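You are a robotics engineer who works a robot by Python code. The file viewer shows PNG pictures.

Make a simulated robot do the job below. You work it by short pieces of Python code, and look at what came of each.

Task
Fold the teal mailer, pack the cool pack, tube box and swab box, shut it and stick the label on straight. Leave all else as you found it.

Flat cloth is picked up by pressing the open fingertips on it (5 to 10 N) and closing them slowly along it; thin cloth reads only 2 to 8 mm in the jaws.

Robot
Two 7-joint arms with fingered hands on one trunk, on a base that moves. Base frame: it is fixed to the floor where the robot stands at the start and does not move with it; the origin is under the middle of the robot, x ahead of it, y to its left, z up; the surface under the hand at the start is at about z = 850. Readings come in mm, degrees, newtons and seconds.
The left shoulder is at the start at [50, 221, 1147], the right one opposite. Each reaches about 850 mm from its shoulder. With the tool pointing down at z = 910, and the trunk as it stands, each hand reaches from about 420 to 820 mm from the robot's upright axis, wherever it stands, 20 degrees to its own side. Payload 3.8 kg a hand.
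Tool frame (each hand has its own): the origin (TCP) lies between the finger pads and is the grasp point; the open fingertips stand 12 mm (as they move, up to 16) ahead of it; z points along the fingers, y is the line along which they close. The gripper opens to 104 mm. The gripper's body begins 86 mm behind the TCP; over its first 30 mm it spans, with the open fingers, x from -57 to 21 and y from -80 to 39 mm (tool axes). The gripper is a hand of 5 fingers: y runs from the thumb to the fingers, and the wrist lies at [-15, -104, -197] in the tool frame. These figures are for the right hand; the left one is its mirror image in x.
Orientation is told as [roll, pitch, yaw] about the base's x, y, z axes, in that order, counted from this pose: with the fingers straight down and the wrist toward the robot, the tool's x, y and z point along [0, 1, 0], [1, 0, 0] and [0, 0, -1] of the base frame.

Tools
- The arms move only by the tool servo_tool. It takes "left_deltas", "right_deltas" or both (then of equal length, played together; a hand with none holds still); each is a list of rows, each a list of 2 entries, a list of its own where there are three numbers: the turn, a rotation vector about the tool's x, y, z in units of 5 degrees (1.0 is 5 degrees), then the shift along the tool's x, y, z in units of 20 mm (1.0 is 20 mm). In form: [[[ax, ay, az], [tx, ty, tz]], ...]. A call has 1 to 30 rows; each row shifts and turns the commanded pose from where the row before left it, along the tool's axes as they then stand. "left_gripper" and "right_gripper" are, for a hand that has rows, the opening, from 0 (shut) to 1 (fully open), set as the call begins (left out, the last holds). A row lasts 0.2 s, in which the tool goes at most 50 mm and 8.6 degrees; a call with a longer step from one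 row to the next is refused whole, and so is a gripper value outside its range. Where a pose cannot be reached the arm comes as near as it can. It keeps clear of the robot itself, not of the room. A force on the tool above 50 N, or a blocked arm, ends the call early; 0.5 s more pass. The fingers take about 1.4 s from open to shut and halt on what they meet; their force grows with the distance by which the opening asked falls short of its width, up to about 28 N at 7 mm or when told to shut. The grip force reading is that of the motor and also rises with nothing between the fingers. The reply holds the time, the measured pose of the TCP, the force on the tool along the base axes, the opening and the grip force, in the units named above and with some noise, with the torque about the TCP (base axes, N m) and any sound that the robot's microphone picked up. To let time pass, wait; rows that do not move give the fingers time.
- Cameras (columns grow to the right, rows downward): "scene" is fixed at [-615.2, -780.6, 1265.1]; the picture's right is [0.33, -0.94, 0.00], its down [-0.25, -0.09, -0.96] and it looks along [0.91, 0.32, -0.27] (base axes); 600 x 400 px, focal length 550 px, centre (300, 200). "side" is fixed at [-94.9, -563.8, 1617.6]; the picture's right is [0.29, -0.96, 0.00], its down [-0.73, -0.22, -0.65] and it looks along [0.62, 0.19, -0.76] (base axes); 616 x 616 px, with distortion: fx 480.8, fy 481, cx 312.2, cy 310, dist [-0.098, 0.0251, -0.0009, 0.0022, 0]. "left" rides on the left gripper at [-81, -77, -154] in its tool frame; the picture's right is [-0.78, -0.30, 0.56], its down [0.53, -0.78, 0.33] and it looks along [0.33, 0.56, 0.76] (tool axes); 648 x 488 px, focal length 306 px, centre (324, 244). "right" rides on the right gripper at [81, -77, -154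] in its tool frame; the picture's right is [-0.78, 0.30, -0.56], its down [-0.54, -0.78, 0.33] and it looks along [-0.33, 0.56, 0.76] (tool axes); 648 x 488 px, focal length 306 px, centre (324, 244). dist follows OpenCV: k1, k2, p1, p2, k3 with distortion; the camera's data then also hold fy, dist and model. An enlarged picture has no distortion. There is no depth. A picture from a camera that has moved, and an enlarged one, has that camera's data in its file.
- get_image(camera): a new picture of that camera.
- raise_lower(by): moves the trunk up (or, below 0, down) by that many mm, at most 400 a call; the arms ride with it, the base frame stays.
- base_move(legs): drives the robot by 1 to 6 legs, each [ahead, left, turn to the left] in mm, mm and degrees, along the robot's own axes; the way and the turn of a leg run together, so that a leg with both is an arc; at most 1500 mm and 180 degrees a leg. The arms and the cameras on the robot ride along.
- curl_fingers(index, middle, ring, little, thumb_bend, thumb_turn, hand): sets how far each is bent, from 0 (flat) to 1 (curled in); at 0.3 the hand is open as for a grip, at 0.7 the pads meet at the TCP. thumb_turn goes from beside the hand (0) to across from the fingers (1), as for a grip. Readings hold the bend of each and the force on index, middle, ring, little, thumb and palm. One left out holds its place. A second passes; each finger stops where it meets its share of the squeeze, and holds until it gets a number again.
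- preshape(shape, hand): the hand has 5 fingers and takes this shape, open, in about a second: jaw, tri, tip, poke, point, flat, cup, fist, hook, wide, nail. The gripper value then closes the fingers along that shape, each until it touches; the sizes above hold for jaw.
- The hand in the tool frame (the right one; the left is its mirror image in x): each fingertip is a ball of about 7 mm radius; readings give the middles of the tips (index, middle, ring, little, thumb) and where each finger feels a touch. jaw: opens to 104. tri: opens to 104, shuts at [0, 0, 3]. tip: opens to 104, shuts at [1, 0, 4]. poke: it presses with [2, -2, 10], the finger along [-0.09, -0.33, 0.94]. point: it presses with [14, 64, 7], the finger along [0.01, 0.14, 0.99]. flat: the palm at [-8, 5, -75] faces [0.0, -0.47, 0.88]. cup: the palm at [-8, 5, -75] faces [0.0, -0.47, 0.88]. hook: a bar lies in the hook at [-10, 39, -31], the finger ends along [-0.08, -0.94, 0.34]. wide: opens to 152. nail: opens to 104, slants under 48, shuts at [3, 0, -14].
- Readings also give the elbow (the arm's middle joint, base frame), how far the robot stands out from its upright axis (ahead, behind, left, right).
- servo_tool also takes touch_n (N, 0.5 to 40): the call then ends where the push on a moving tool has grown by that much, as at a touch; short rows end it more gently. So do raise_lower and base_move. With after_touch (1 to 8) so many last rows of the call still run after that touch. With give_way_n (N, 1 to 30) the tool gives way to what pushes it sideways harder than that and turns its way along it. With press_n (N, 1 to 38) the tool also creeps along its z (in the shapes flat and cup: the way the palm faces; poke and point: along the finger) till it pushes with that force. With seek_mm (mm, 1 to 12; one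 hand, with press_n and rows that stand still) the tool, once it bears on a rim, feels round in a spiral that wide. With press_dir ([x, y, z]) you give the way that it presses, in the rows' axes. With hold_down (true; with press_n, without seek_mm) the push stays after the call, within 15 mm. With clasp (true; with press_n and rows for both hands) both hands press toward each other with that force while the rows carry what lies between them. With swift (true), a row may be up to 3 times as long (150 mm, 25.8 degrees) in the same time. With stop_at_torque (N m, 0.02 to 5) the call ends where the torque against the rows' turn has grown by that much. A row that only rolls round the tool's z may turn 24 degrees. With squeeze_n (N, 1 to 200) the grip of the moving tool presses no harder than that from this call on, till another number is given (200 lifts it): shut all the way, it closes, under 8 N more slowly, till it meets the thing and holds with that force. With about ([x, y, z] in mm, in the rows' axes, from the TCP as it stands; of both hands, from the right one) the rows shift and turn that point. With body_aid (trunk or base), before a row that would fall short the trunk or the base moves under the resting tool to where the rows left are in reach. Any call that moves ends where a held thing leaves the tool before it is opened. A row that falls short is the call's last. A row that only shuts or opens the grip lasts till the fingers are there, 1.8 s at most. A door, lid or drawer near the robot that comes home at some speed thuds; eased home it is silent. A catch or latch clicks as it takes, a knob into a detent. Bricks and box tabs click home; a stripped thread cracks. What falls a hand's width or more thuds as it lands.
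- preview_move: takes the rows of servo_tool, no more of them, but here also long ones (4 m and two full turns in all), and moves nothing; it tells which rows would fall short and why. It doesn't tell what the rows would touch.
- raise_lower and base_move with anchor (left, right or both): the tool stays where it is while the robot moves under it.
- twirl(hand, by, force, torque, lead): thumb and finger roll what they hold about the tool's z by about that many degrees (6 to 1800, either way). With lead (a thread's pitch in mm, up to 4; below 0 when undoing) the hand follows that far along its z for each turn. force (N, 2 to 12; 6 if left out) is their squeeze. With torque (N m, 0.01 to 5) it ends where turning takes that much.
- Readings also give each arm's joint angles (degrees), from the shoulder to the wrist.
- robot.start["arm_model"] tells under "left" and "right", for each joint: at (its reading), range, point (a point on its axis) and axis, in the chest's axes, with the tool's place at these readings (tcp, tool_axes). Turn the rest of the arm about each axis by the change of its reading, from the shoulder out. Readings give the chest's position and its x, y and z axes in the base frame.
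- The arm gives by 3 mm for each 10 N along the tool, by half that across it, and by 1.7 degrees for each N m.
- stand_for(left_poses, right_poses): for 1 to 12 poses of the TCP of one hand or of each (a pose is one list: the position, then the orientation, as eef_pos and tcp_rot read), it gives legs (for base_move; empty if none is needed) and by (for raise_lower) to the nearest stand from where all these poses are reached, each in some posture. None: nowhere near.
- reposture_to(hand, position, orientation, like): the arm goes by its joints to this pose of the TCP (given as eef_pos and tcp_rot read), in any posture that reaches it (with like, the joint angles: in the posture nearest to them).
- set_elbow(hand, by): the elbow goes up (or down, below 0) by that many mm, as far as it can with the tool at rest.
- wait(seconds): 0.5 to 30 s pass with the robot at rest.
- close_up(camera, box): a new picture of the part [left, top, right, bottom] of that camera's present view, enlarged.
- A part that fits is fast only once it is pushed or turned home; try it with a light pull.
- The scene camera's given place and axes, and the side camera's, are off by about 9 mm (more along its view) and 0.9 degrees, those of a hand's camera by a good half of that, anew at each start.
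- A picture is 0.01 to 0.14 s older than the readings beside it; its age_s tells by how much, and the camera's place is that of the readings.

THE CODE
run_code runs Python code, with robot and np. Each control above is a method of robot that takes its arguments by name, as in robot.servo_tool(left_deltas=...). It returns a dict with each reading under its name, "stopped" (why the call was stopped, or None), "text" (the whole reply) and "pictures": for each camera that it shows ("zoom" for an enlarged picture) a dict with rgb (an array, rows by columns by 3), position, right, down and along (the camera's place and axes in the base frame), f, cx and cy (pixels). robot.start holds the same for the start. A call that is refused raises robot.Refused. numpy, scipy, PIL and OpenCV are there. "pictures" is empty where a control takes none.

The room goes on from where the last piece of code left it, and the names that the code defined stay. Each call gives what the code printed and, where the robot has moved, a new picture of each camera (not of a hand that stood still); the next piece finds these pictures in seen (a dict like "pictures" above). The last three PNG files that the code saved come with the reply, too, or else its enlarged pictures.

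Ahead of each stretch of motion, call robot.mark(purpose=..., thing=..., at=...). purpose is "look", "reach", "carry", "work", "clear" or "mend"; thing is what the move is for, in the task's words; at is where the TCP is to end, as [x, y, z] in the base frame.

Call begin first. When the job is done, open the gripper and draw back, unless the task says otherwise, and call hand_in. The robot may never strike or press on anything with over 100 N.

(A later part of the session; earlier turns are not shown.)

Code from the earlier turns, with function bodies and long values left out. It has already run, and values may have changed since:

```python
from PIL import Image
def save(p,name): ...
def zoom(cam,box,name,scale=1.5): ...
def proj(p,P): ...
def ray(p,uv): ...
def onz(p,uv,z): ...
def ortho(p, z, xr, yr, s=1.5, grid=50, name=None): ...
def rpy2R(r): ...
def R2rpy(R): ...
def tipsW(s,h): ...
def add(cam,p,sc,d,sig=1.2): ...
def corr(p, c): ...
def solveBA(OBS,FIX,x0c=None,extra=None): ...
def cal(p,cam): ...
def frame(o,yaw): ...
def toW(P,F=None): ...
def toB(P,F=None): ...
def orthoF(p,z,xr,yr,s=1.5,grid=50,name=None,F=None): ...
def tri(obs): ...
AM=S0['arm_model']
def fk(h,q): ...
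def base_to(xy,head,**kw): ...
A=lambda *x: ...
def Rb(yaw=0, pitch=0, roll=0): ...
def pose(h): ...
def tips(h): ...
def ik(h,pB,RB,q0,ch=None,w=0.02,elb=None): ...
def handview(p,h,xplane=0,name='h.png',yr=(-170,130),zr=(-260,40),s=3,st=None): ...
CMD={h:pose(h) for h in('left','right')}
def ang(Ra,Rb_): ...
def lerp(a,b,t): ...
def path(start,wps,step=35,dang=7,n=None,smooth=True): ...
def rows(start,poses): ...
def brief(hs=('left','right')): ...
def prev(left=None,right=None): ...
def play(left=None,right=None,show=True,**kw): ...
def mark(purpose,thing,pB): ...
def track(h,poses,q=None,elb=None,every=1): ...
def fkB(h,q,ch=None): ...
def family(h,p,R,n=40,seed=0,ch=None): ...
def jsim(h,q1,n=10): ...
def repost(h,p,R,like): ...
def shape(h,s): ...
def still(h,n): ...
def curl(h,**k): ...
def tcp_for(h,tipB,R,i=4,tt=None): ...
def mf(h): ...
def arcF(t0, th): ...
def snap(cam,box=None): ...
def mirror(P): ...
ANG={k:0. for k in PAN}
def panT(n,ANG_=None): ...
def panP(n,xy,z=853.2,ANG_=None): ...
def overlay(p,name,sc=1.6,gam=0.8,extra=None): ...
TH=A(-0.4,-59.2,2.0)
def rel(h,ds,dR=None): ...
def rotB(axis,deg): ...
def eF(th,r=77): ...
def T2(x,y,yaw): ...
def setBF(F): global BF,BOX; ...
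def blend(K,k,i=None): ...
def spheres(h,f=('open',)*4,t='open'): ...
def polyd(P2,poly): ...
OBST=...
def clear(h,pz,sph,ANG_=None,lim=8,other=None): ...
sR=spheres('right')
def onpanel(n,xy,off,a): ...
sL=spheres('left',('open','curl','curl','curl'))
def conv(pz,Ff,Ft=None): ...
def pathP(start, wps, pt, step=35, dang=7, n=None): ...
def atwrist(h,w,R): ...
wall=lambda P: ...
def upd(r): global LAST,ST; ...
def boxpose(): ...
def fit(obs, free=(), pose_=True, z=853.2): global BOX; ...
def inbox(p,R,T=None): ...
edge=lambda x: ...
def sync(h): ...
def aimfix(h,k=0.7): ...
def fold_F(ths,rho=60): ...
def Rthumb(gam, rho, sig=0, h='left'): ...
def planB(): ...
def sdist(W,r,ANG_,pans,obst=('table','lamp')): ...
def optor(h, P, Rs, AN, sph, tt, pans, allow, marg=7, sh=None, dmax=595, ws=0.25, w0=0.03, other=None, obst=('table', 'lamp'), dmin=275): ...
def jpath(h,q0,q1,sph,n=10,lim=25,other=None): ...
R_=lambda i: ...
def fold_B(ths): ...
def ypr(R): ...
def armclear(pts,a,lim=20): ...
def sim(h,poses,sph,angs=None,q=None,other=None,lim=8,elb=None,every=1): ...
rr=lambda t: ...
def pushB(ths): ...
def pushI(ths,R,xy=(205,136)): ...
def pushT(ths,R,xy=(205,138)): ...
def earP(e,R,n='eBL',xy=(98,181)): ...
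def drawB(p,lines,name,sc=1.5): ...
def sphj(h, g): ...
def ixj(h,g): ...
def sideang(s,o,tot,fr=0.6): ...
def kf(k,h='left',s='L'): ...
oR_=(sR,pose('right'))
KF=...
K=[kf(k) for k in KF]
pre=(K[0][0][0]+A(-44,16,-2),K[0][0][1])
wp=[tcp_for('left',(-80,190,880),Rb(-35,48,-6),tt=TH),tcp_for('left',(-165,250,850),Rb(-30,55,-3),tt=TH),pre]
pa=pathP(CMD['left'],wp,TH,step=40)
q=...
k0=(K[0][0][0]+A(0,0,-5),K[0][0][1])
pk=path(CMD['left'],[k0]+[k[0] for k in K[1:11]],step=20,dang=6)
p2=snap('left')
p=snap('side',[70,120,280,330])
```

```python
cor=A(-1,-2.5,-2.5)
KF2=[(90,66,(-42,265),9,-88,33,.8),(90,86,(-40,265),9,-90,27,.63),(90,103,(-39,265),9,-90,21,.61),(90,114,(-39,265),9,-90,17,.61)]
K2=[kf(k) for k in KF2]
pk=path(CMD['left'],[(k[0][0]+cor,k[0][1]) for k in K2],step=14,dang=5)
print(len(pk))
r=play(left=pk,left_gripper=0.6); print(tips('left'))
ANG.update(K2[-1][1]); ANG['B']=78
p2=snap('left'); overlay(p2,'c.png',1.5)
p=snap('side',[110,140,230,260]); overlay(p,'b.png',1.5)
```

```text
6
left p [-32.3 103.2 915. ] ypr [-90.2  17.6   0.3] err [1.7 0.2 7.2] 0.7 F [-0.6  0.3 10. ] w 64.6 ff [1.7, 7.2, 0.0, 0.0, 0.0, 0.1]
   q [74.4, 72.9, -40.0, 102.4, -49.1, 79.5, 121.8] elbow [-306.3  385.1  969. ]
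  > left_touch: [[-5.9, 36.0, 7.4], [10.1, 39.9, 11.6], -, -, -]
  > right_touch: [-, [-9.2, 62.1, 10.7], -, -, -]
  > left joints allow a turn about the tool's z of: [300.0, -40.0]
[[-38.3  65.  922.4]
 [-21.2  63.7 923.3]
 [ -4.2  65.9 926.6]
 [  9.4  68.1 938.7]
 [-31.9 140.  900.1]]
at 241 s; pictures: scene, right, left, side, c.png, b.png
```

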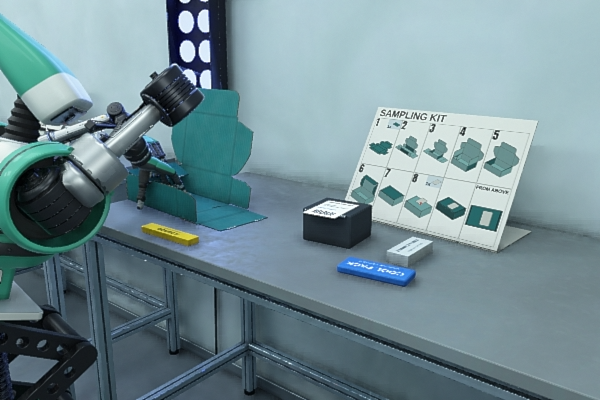

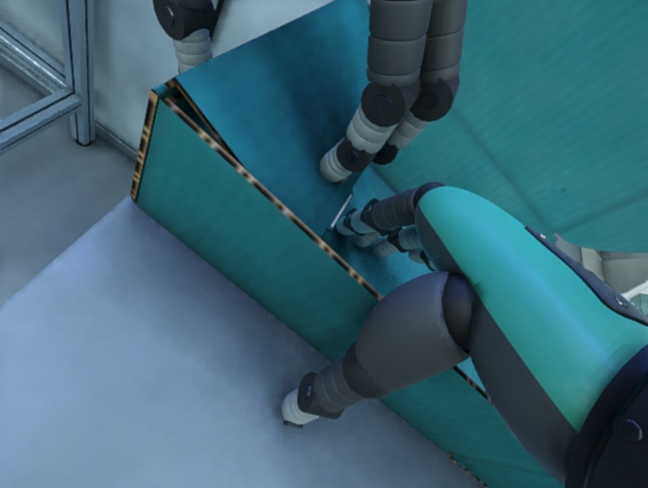

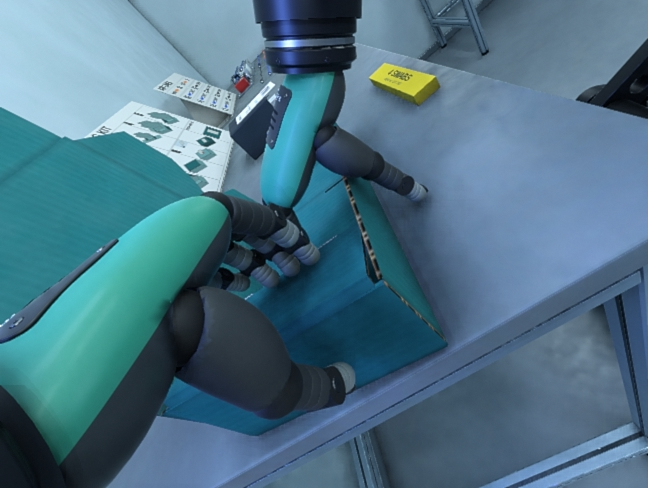

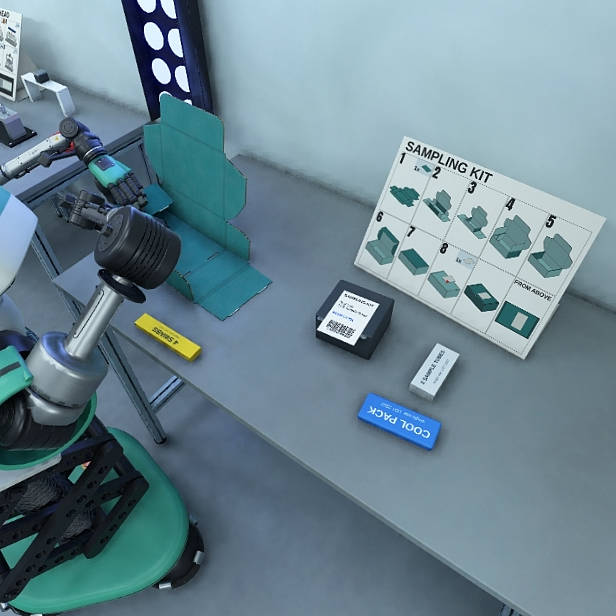

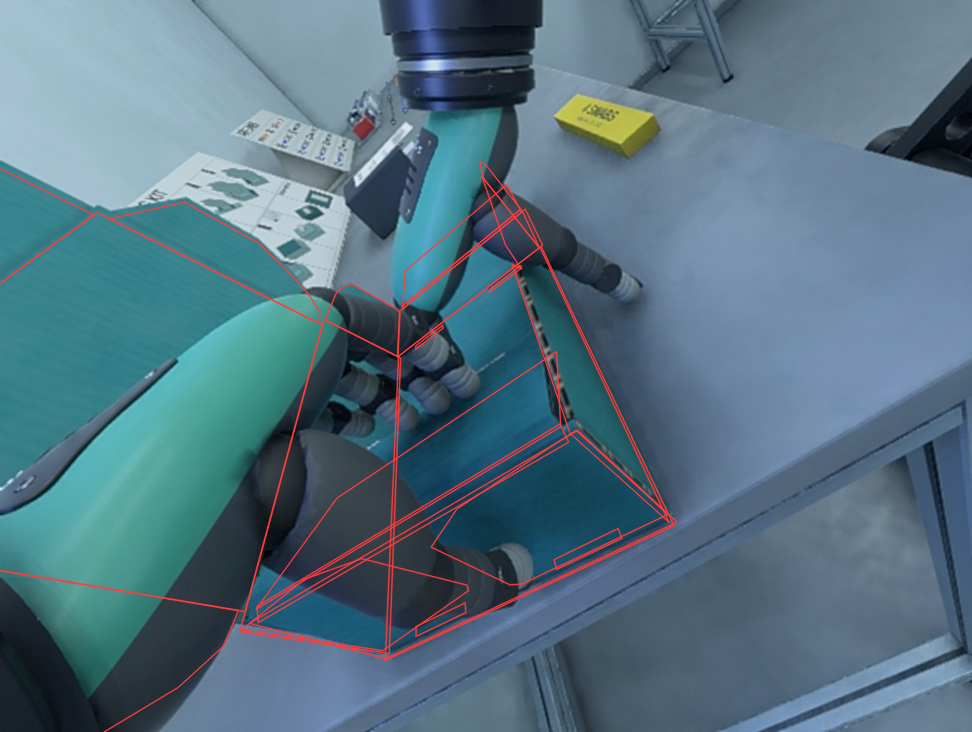

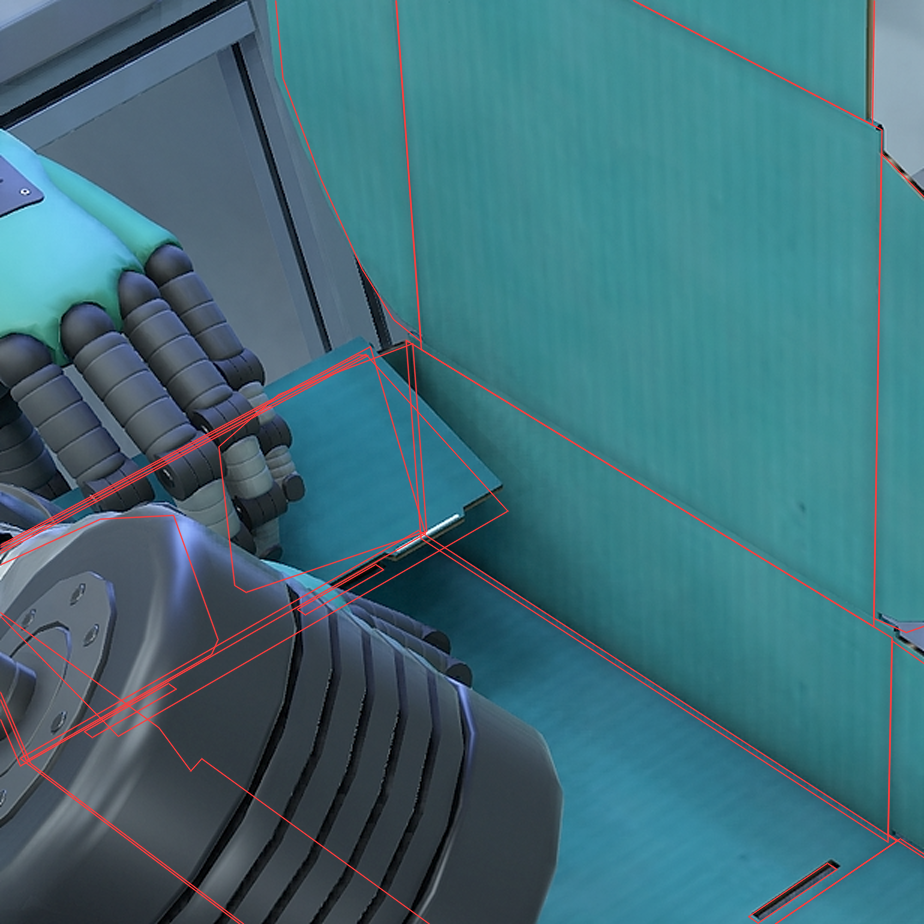

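```python
p1=snap('right',[120,50,280,190]); overlay(p1,'a.png',1.4)
p3=snap('right',[120,50,280,190]); Image.fromarray((255*(p3['rgb']/255.)**0.6).astype(np.uint8)).resize((900,790),Image.LANCZOS).save('b.png')
p4=snap('side',[135,165,185,215]); Image.fromarray((255*(p4['rgb']/255.)**0.6).astype(np.uint8)).resize((900,900),Image.LANCZOS).save('c.png')
```

```text
at 241 s; pictures: a.png, b.png, c.png
```

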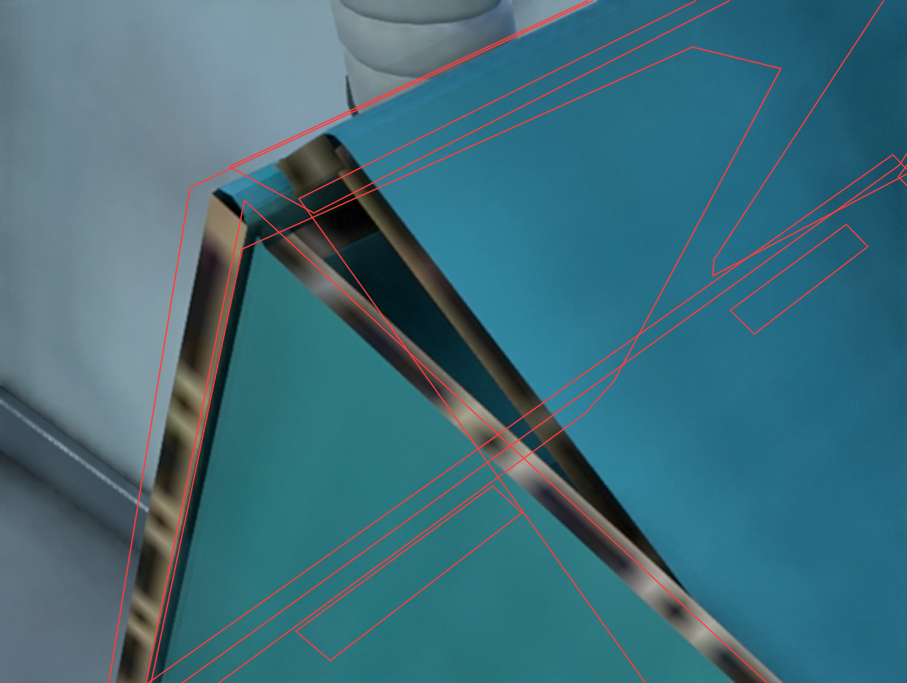

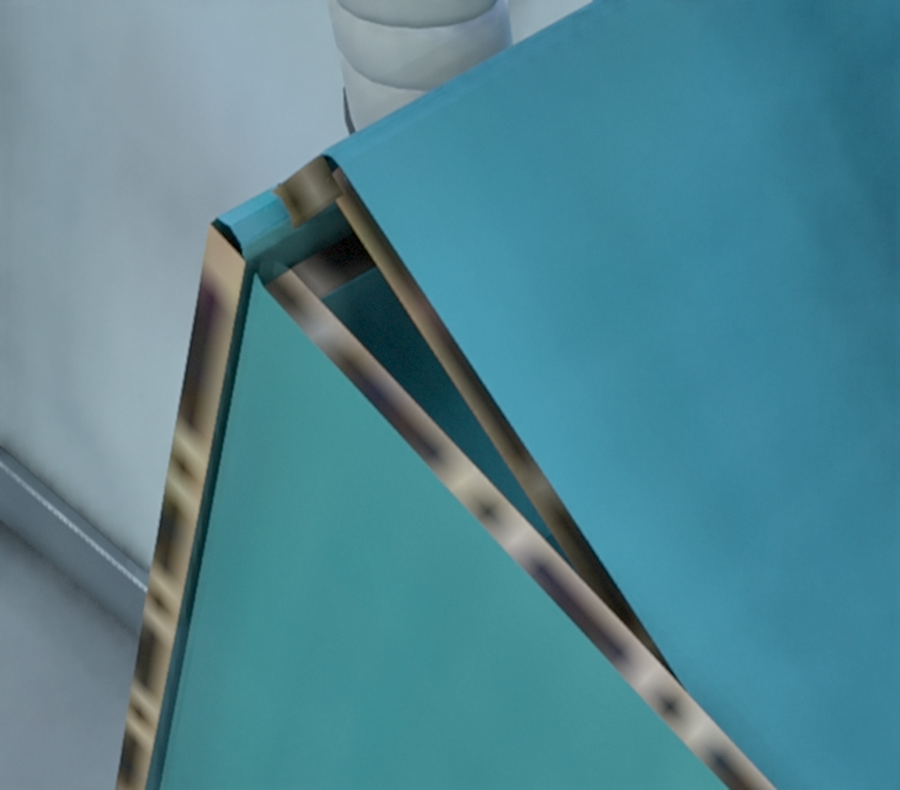

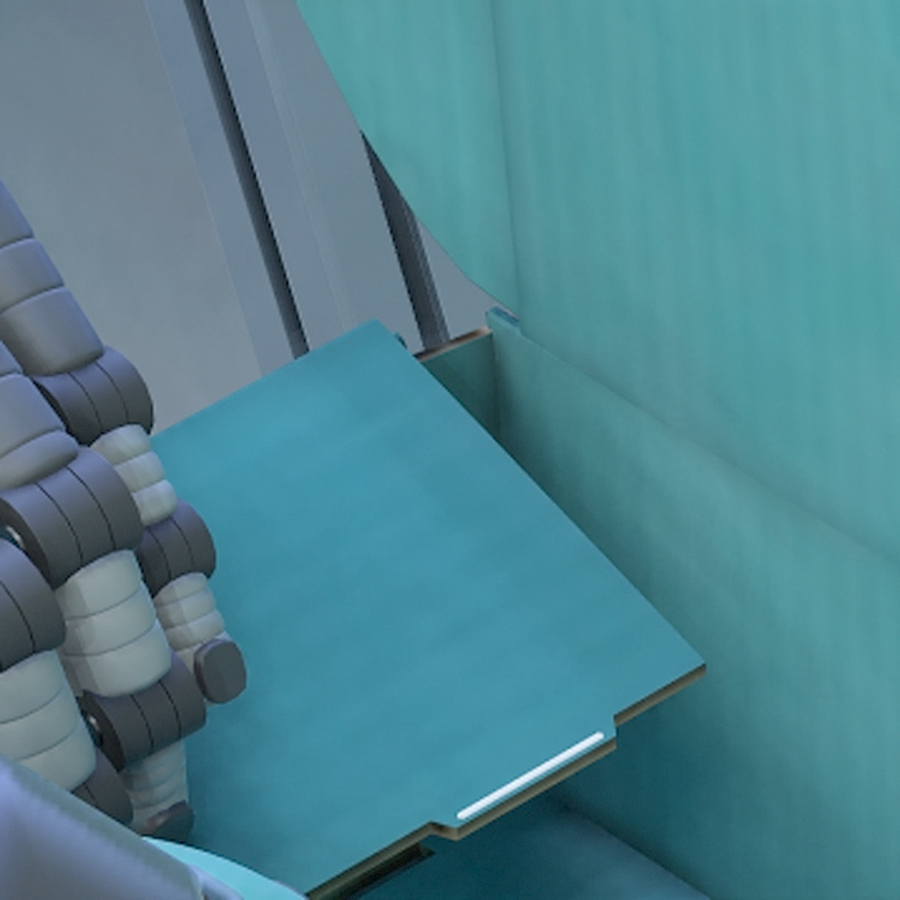

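```python
ANG.update({'oL':90.5,'bL':8,'iL':100,'B':78})
for k in('disp','swab','card'): print(k,np.round(toB(OBST[k][0])[:,:2]).tolist())
print(AM['right']['range'])
g=0.45; sRh=sphj('right',g); IXr=ixj('right',g)
aimfix('right',0.55)
Rl=Rb(5,0,48)
def lidR(b,off=9,R=None): return tcp_for('right',onpanel('dR',(262,-163),off,{'B':b}),Rl if R is None else R,tt=IXr)
e1=lidR(78,24); e0=(e1[0]+A(-6,-44,6),Rl)
p0,R0_=CMD['right']
wp=[(p0+A(0,-12,48),R0_),(p0+A(4,-45,96),Rb(9,0,6)),(A(10,-150,1010),Rb(7,0,28)),e0,e1]
pa=path(CMD['right'],wp,step=38,dang=7)
oL_=(sphj('left',.6),pose('left'))
q=sim('right',pa[:3],sphj('right',.85),other=oL_)
q=sim('right',pa[3:],sRh,q=q,other=oL_)
bs=[78,82,86,90]; w=[lidR(b) for b in bs]
q=sim('right',w,sRh,[{'B':b} for b in bs],q=q,other=oL_)
print(prev(right=pa+w))
```

```text
disp [[125.0, -440.0], [151.0, -555.0], [45.0, -578.0], [20.0, -463.0]]
swab [[-205.0, -159.0], [-173.0, -155.0], [-154.0, -314.0], [-185.0, -319.0]]
card [[244.0, -381.0], [457.0, -375.0], [469.0, -812.0], [251.0, -810.0]]
[[-66.0, 170.0], [-23.0, 147.0], [-147.0, 147.0], [2.0, 144.0], [-164.0, 164.0], [-115.0, 115.0], [-172.0, 172.0]]
0 [-58.  -2. 891.] q [ 147    6 -108  106   85  -64   89] e0 el [-221 -343 1182] t1~F-:8 
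1 [-56. -19. 924.] q [ 148   12 -106  108   88  -65   86] e0 el [-231 -373 1188]  
2 [-51. -41. 952.] q [ 149   20 -104  110   91  -64   83] e0 el [-241 -409 1187]  
0 [-34. -71. 968.] q [ 147   28 -104  111   92  -60   79] e0 el [-250 -449 1174]  
1 [ -18. -101.  984.] q [ 146   36 -103  111   94  -57   74] e0 el [-261 -484 1157]  
2 [  -1. -131. 1000.] q [ 144   42 -102  109   97  -55   68] e0 el [-273 -511 1139]  
3 [  21. -157. 1012.] q [ 140   47 -100  106  102  -52   61] e0 el [-280 -528 1121]  
4 [  52. -178. 1017.] q [136  49 -98  99 107 -49  54] e0 el [-278 -535 1103]  
5 [  82. -199. 1022.] q [131  49 -95  92 114 -47  47] e0 el [-272 -537 1086] i3~dR+:2 
6 [ 108. -209. 1026.] q [126  48 -92  85 119 -46  41] e0 el [-262 -532 1074]  
7 [ 113. -172. 1021.] q [127  43 -94  85 116 -43  46] e0 el [-247 -515 1080]  
0 [  99. -172. 1024.] q [128  45 -95  89 115 -43  48] e0 el [-256 -524 1082] i1~dR-:4 i2~dR-:-1 i3~dR-:-1 m2~dR-:7 m3~dR-:4 
1 [  86. -172. 1027.] q [129  47 -95  92 114 -43  50] e0 el [-263 -530 1084] i1~dR-:6 i2~dR-:-0 i3~dR-:0 m2~dR-:7 m3~dR-:3 r3~dR-:8 
2 [  74. -172. 1029.] q [130  49 -95  95 114 -43  52] e0 el [-271 -536 1085] i1~dR-:8 i2~dR-:1 i3~dR-:0 m2~dR-:7 m3~dR-:2 r3~dR-:6 
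3 [  61. -172. 1030.] q [131  51 -96  98 113 -42  54] e0 el [-279 -542 1086] i2~dR-:2 i3~dR-:0 m2~dR-:7 m3~dR-:1 r3~dR-:5 
every row is in reach
right fingertips at the last pose, as now bent (base frame): [[695.0, -164.0, 1024.0], [691.0, -175.0, 1012.0], [686.0, -187.0, 1001.0], [676.0, -209.0, 1003.0], [581.0, -130.0, 1026.0]]
at 241 s; pictures: scene, side
```

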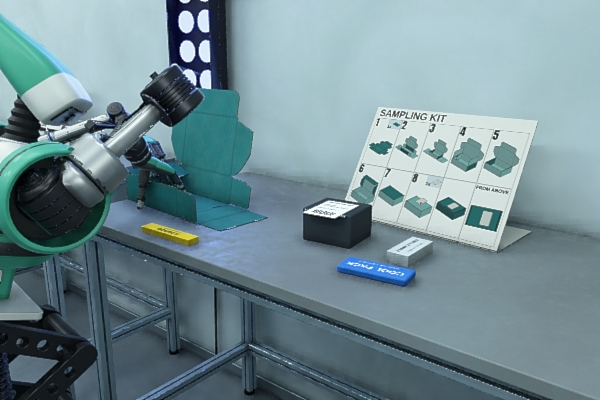

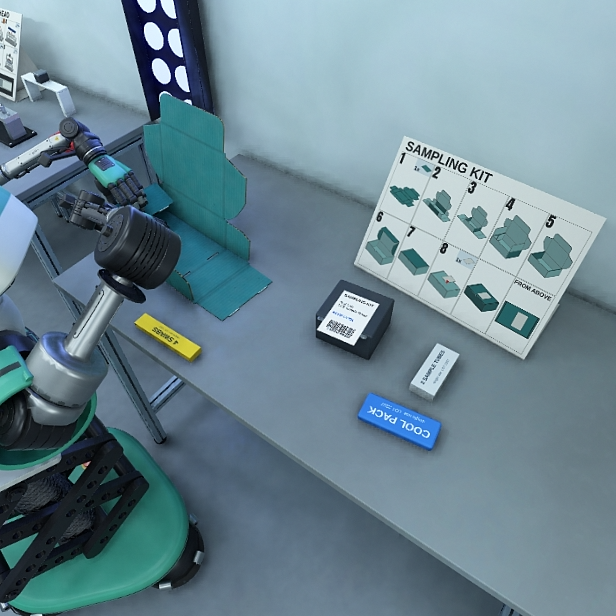

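```python
IXr=ixj('right',1)
Rl=Rb(16,-10,50)
def lidR(b,off=9,R=None): return tcp_for('right',onpanel('dR',(258,-166),off,{'B':b}),Rl if R is None else R,tt=IXr)
e1=lidR(78,22); e0=(e1[0]+A(-8,-40,4),Rl)
wp=[(p0+A(-3,-10,48),R0_),(p0+A(0,-45,96),Rb(10,0,6)),(A(0,-165,1005),Rb(13,-5,30)),e0,e1]
pa=path(CMD['right'],wp,step=38,dang=7)
q=sim('right',pa,sR,other=oL_)
bs=[78,82,86,90]; w=[lidR(b) for b in bs]
q=sim('right',w,sR,[{'B':b} for b in bs],q=q,other=oL_)
print(prev(right=pa+w))
```

```text
0 [-60.  -0. 891.] q [ 147    6 -108  106   85  -65   89] e0 el [-222 -342 1183]  
1 [-59. -18. 923.] q [ 148   12 -105  108   88  -65   86] e0 el [-231 -372 1189]  
2 [-56. -40. 952.] q [ 149   20 -104  110   91  -64   82] e0 el [-241 -410 1187]  
3 [-42. -72. 965.] q [ 147   29 -103  111   93  -61   76] e0 el [-249 -453 1170]  
4 [ -28. -104.  979.] q [ 144   37 -102  110   98  -58   68] e0 el [-260 -488 1149]  
5 [ -13. -136.  992.] q [ 141   43 -100  108  104  -57   60] e0 el [-271 -515 1129]  
6 [   2. -166. 1006.] q [137  48 -97 103 111 -57  51] e0 el [-279 -533 1110]  
7 [  28. -188. 1014.] q [133  49 -94  95 118 -58  43] e0 el [-274 -535 1095]  
8 [  54. -209. 1023.] q [128  47 -91  85 126 -61  35] e0 el [-264 -531 1082] i3~dR+:2 
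9 [  78. -224. 1031.] q [125  45 -89  75 132 -64  30] e0 el [-250 -521 1072]  
10 [  86. -188. 1027.] q [124  40 -90  74 131 -61  32] e0 el [-236 -505 1075] i2~dR-:8 
0 [  73. -188. 1030.] q [125  43 -90  78 130 -61  34] e0 el [-244 -513 1077] i1~dR-:7 i2~dR-:-5 i3~dR-:-4 m2~dR-:8 m3~dR-:4 
1 [  61. -188. 1032.] q [126  44 -90  82 130 -60  36] e0 el [-252 -521 1078] i1~dR-:7 i2~dR-:-3 i3~dR-:-2 m2~dR-:8 m3~dR-:3 
2 [  49. -188. 1034.] q [127  46 -90  85 130 -59  37] e0 el [-259 -528 1078] i1~dR-:7 i2~dR-:-2 i3~dR-:-1 m2~dR-:8 m3~dR-:2 r3~dR-:8 
3 [  36. -188. 1035.] q [127  48 -90  88 129 -59  39] e0 el [-267 -535 1078] i2~dR-:-1 i3~dR-:-0 m2~dR-:8 m3~dR-:1 r3~dR-:6 
every row is in reach
right fingertips at the last pose, as now bent (base frame): [[667.0, -157.0, 1021.0], [663.0, -167.0, 1008.0], [658.0, -180.0, 997.0], [653.0, -204.0, 998.0], [550.0, -146.0, 1044.0]]
at 241 s; pictures: scene, side
```

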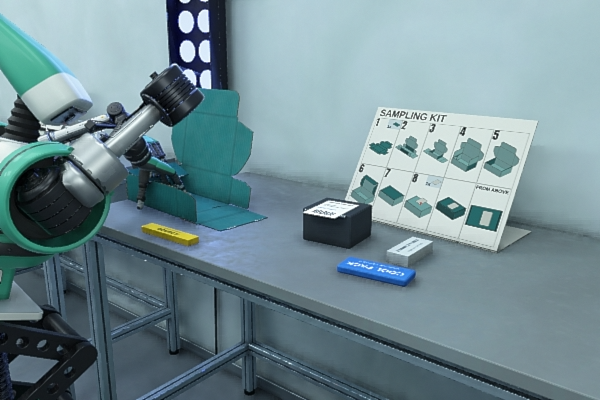

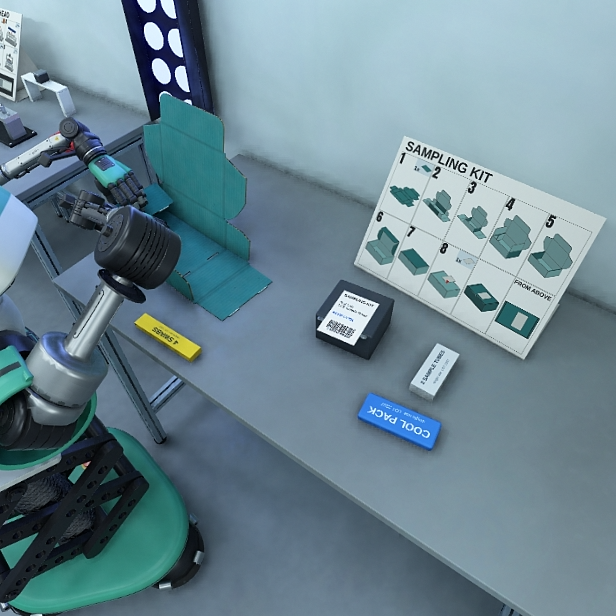

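```python
e0=(e1[0]+A(-8,-46,4),Rl)
wp=[(p0+A(-3,-10,48),R0_),(p0+A(0,-48,96),Rb(10,0,6)),(A(2,-182,1005),Rb(13,-5,30)),e0,e1]
pa=path(CMD['right'],wp,step=40,dang=7)
bs=[78,81,84,86.5,89]; w=[lidR(b) for b in bs]
mark('mend','mailer back wall',w[-1][0])
lf=rel('left',[(0,0,3),(0,0,6)])
r=play(left=lf,right=pa+w+[w[-1]]*2); print(tips('left'))
ANG['B']=89
p=snap('side',[100,110,290,300]); overlay(p,'b.png',1.5)
p2=snap('left'); overlay(p2,'c.png',1.5)
```

```text
left p [-32.7 102.9 915.4] ypr [-90.1  17.   -0.4] err [ 1.3 -0.1  1.6] 0.4 F [-0.3  0.4  0.8] w 63.2 ff [0.0, 0.6, 0.0, 0.0, 0.1, 0.0]
   q [76.2, 72.9, -42.0, 102.3, -49.2, 79.9, 122.5] elbow [-304.5  384.   974.1]
right p [  46.7 -186.9 1030. ] ypr [ 16.1 -12.5  50.3] err [ 7.2  1.1 -5.1] 2.5 F [-0.4  0.1  0.9] w 104.1 ff [0.1, 0.1, 0.1, 0.0, 0.0, 0.0]
   q [125.5, 46.2, -89.0, 84.9, 129.2, -61.2, 39.0] elbow [-255.3 -525.4 1078.1]
  > left_mean force: [0.18, -0.23, 0.98]
  > left_touch: [-, [15.1, 39.1, 12.2], -, -, -]
  > right_mean force: [0.28, 0.09, 0.12]
  > left joints allow a turn about the tool's z of: [300.0, -40.0]
  > right joints allow a turn about the tool's z of: [90.0, -110.0]
[[-39.2  65.  922.5]
 [-21.4  65.2 923.6]
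 [ -4.6  65.4 926.2]
 [  9.2  67.5 938.2]
 [-32.4 139.9 900.9]]
at 246 s; pictures: scene, right, side, b.png, c.png
```

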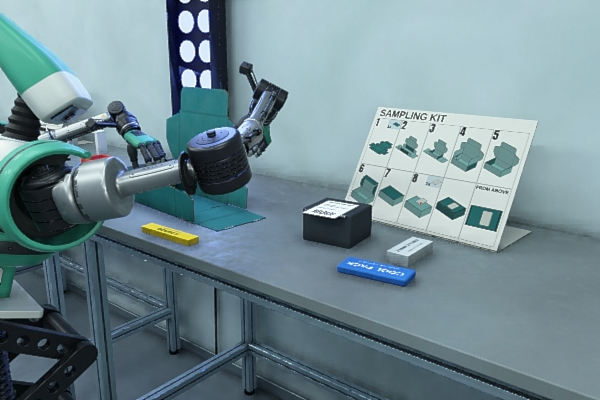

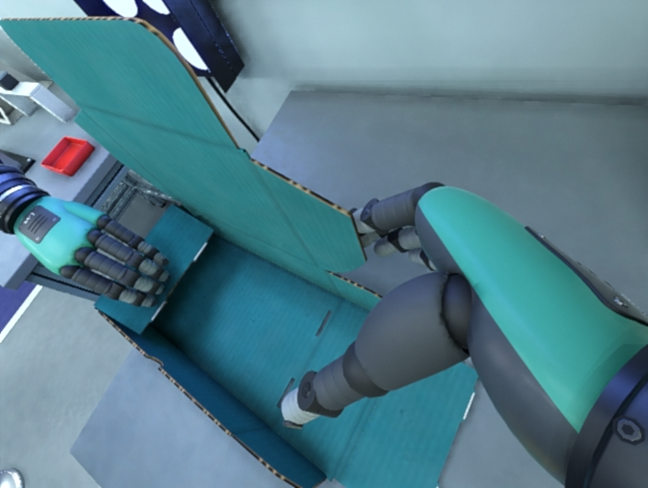

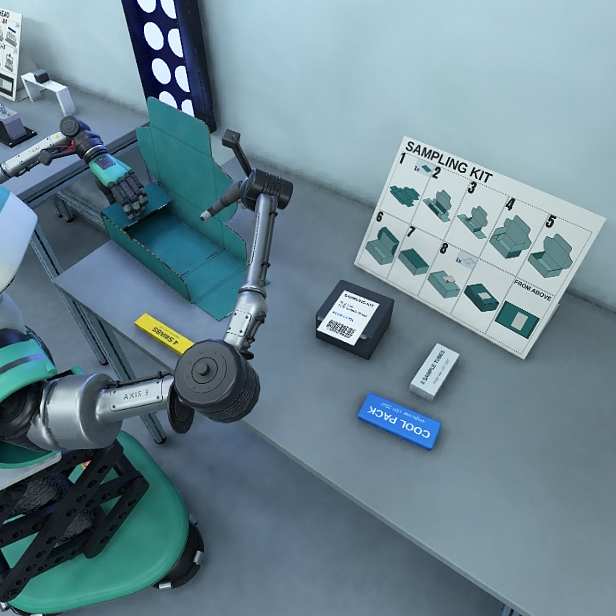

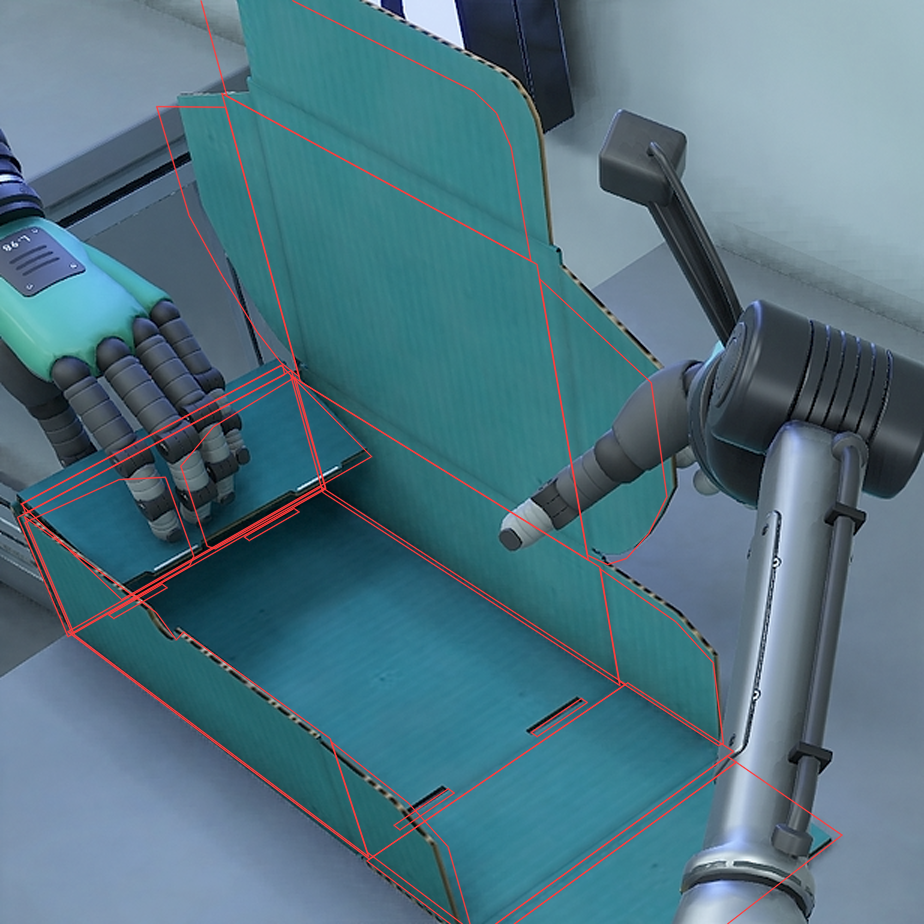

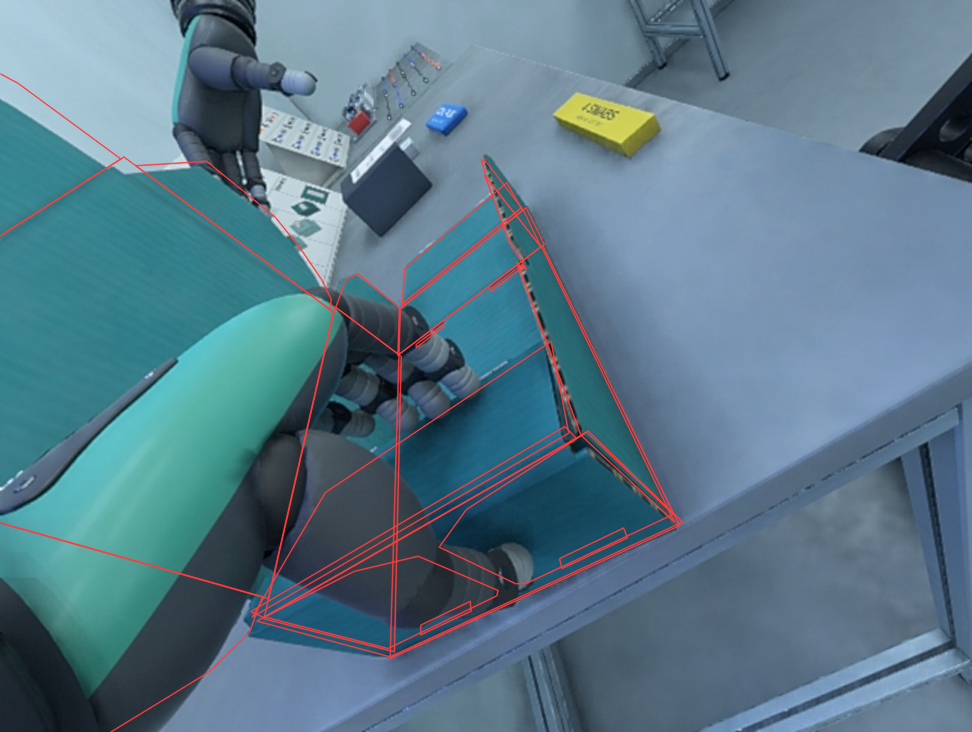

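```python
sync('right')
rt=rel('right',[(-5,0,1),(-10,0,1.5),(-14,0,2)])
cor=A(-1,-0.5,-1.5)
KF2=[(90,114,(-39,264),9,-90,17,.58),(90,122,(-39,263),9,-90,14,.54),(90,132,(-38,263),9,-90,11,.5)]
K2=[kf(k) for k in KF2]
print([np.round(k[0][0]) for k in K2],CMD['left'][0])
pk=[CMD['left']]+path(CMD['left'],[(k[0][0]+cor,k[0][1]) for k in K2],n=5)
mark('work','mailer left inner panel',K[-1][0][0])
r=play(left=pk,right=rt,left_gripper=0.52); print(tips('left'))
ANG.update(K2[-1][1])
p=snap('side',[100,140,220,260]); overlay(p,'b.png',1.5)
p2=snap('right',[70,170,270,360]); overlay(p2,'c.png',1.5)
```

```text
[array([-33., 105., 911.]), array([-33., 106., 907.]), array([-32., 109., 900.])] [-34.  103.  913.8]
left p [-32.7 109.3 901.4] ypr [-90.   10.9  -0.5] err [0.3 1.3 2.9] 0.5 F [-0.4  0.   0.9] w 43.6 ff [1.1, 0.5, 0.3, 0.1, 1.7, 0.1]
   q [77.3, 72.2, -43.7, 103.3, -54.8, 81.7, 124.5] elbow [-298.6  381.8  977.4]
right p [  32.5 -187.3 1032.1] ypr [ 16.1 -12.5  50.3] err [-0.1 -0.3  0.1] 0.0 F [ 0.6 -0.6  0.3] w 104.1 ff [0.2, 0.0, 0.1, 0.1, 0.0, 0.0]
   q [126.9, 48.5, -90.2, 88.8, 129.6, -60.2, 40.3] elbow [-265.2 -535.6 1079.7]
  > left_touch: [[-6.1, 24.1, 7.1], [11.0, 23.8, 8.7], [27.7, 22.3, 4.0], -, [-0.1, -21.9, 4.2]]
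  > left joints allow a turn about the tool's z of: [300.0, -40.0]
  > right joints allow a turn about the tool's z of: [100.0, -110.0]
[[-38.9  81.3 902.3]
 [-21.3  80.5 902.6]
 [ -4.3  82.4 906.7]
 [ 10.1  86.1 917.4]
 [-33.4 137.7 893.3]]
at 247 s; pictures: scene, right, left, side, b.png, c.png
```

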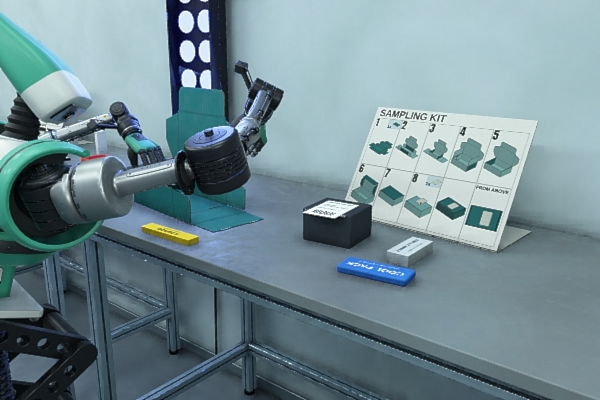

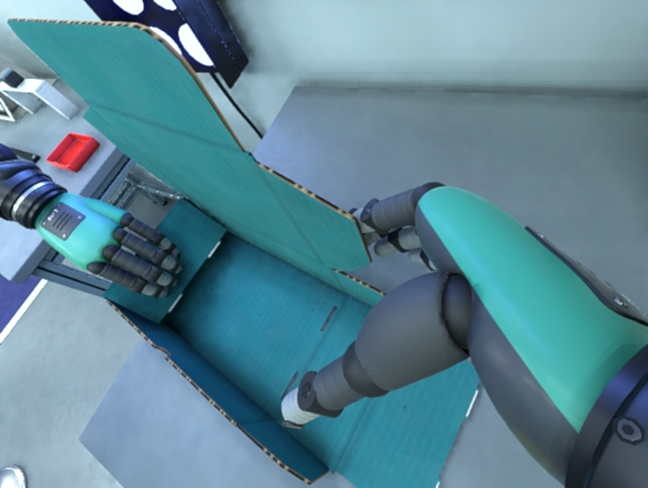

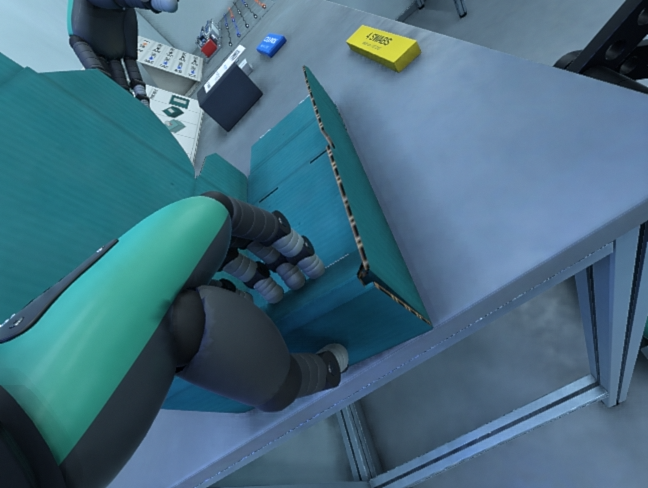

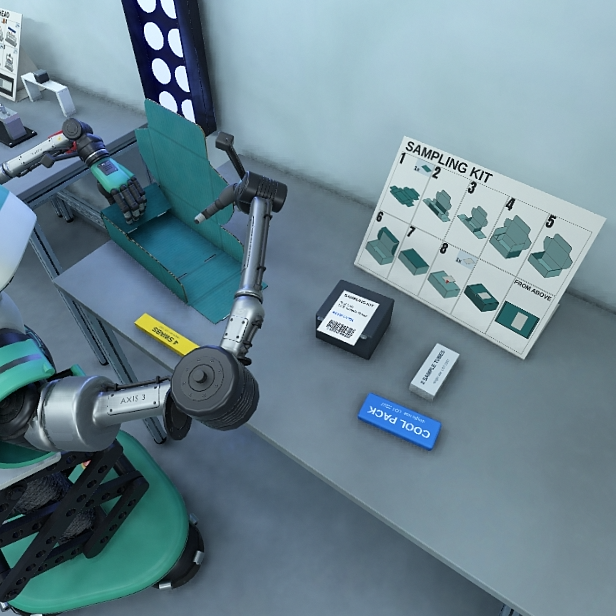

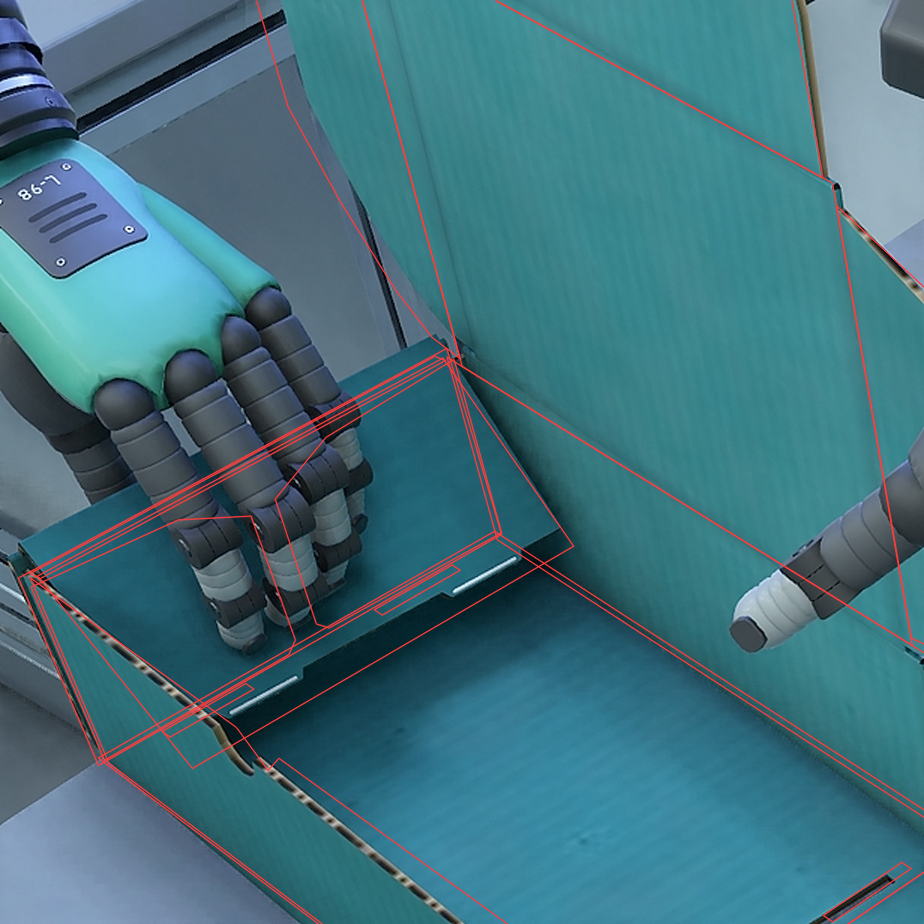

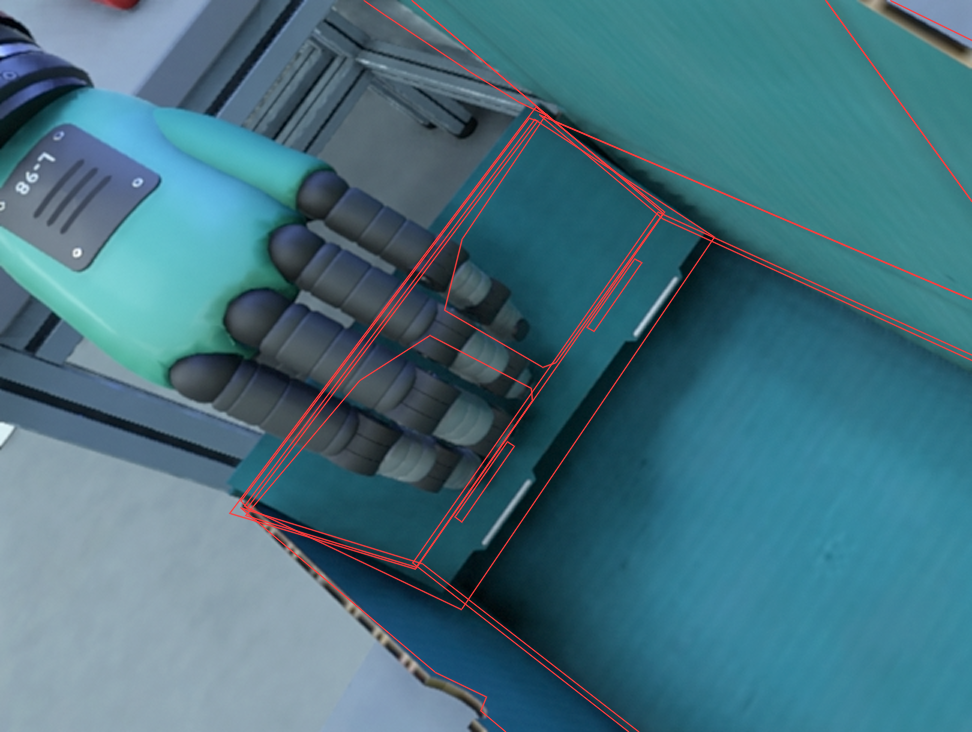

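```python
pk=path(CMD['left'],[(A(-33,115,892),Rb(-90,5,0)),(A(-33,120,883),Rb(-90,0,0))],n=4)
r=play(left=pk+[pk[-1]]*3,left_gripper=0.0,squeeze_n=7.5); print(tips('left'))
ANG.update({'oL':90,'bL':90,'iL':90})
p=snap('side',[100,140,220,260]); overlay(p,'b.png',1.5)
p2=snap('right',[70,170,270,360]); overlay(p2,'c.png',1.5)
```

```text
left p [-31.9 122.  884.6] ypr [-90.   -0.2  -0.3] err [1.1 2.  1.6] 0.4 F [-0.8  0.7  2.1] w 27.0 ff [1.9, 0.3, 0.0, 0.1, 2.5, 0.0]
   q [81.0, 69.8, -46.4, 104.6, -64.7, 87.1, 129.1] elbow [-287.   378.1  976.1]
  > left_mean force: [-0.04, 0.11, 1.82]
  > left_touch: [[-6.0, 10.4, 4.0], [10.5, 12.6, 5.1], -, -, [-0.6, -10.7, 0.6]]
  > right_mean force: [0.02, 0.02, 0.12]
  > left joints allow a turn about the tool's z of: [300.0, -40.0]
[[-38.6 104.3 880.9]
 [-21.4 102.9 881.9]
 [ -4.7  98.8 883.8]
 [ 11.2 104.8 896.7]
 [-33.3 138.2 883.9]]
at 249 s; pictures: scene, left, side, b.png, c.png
```

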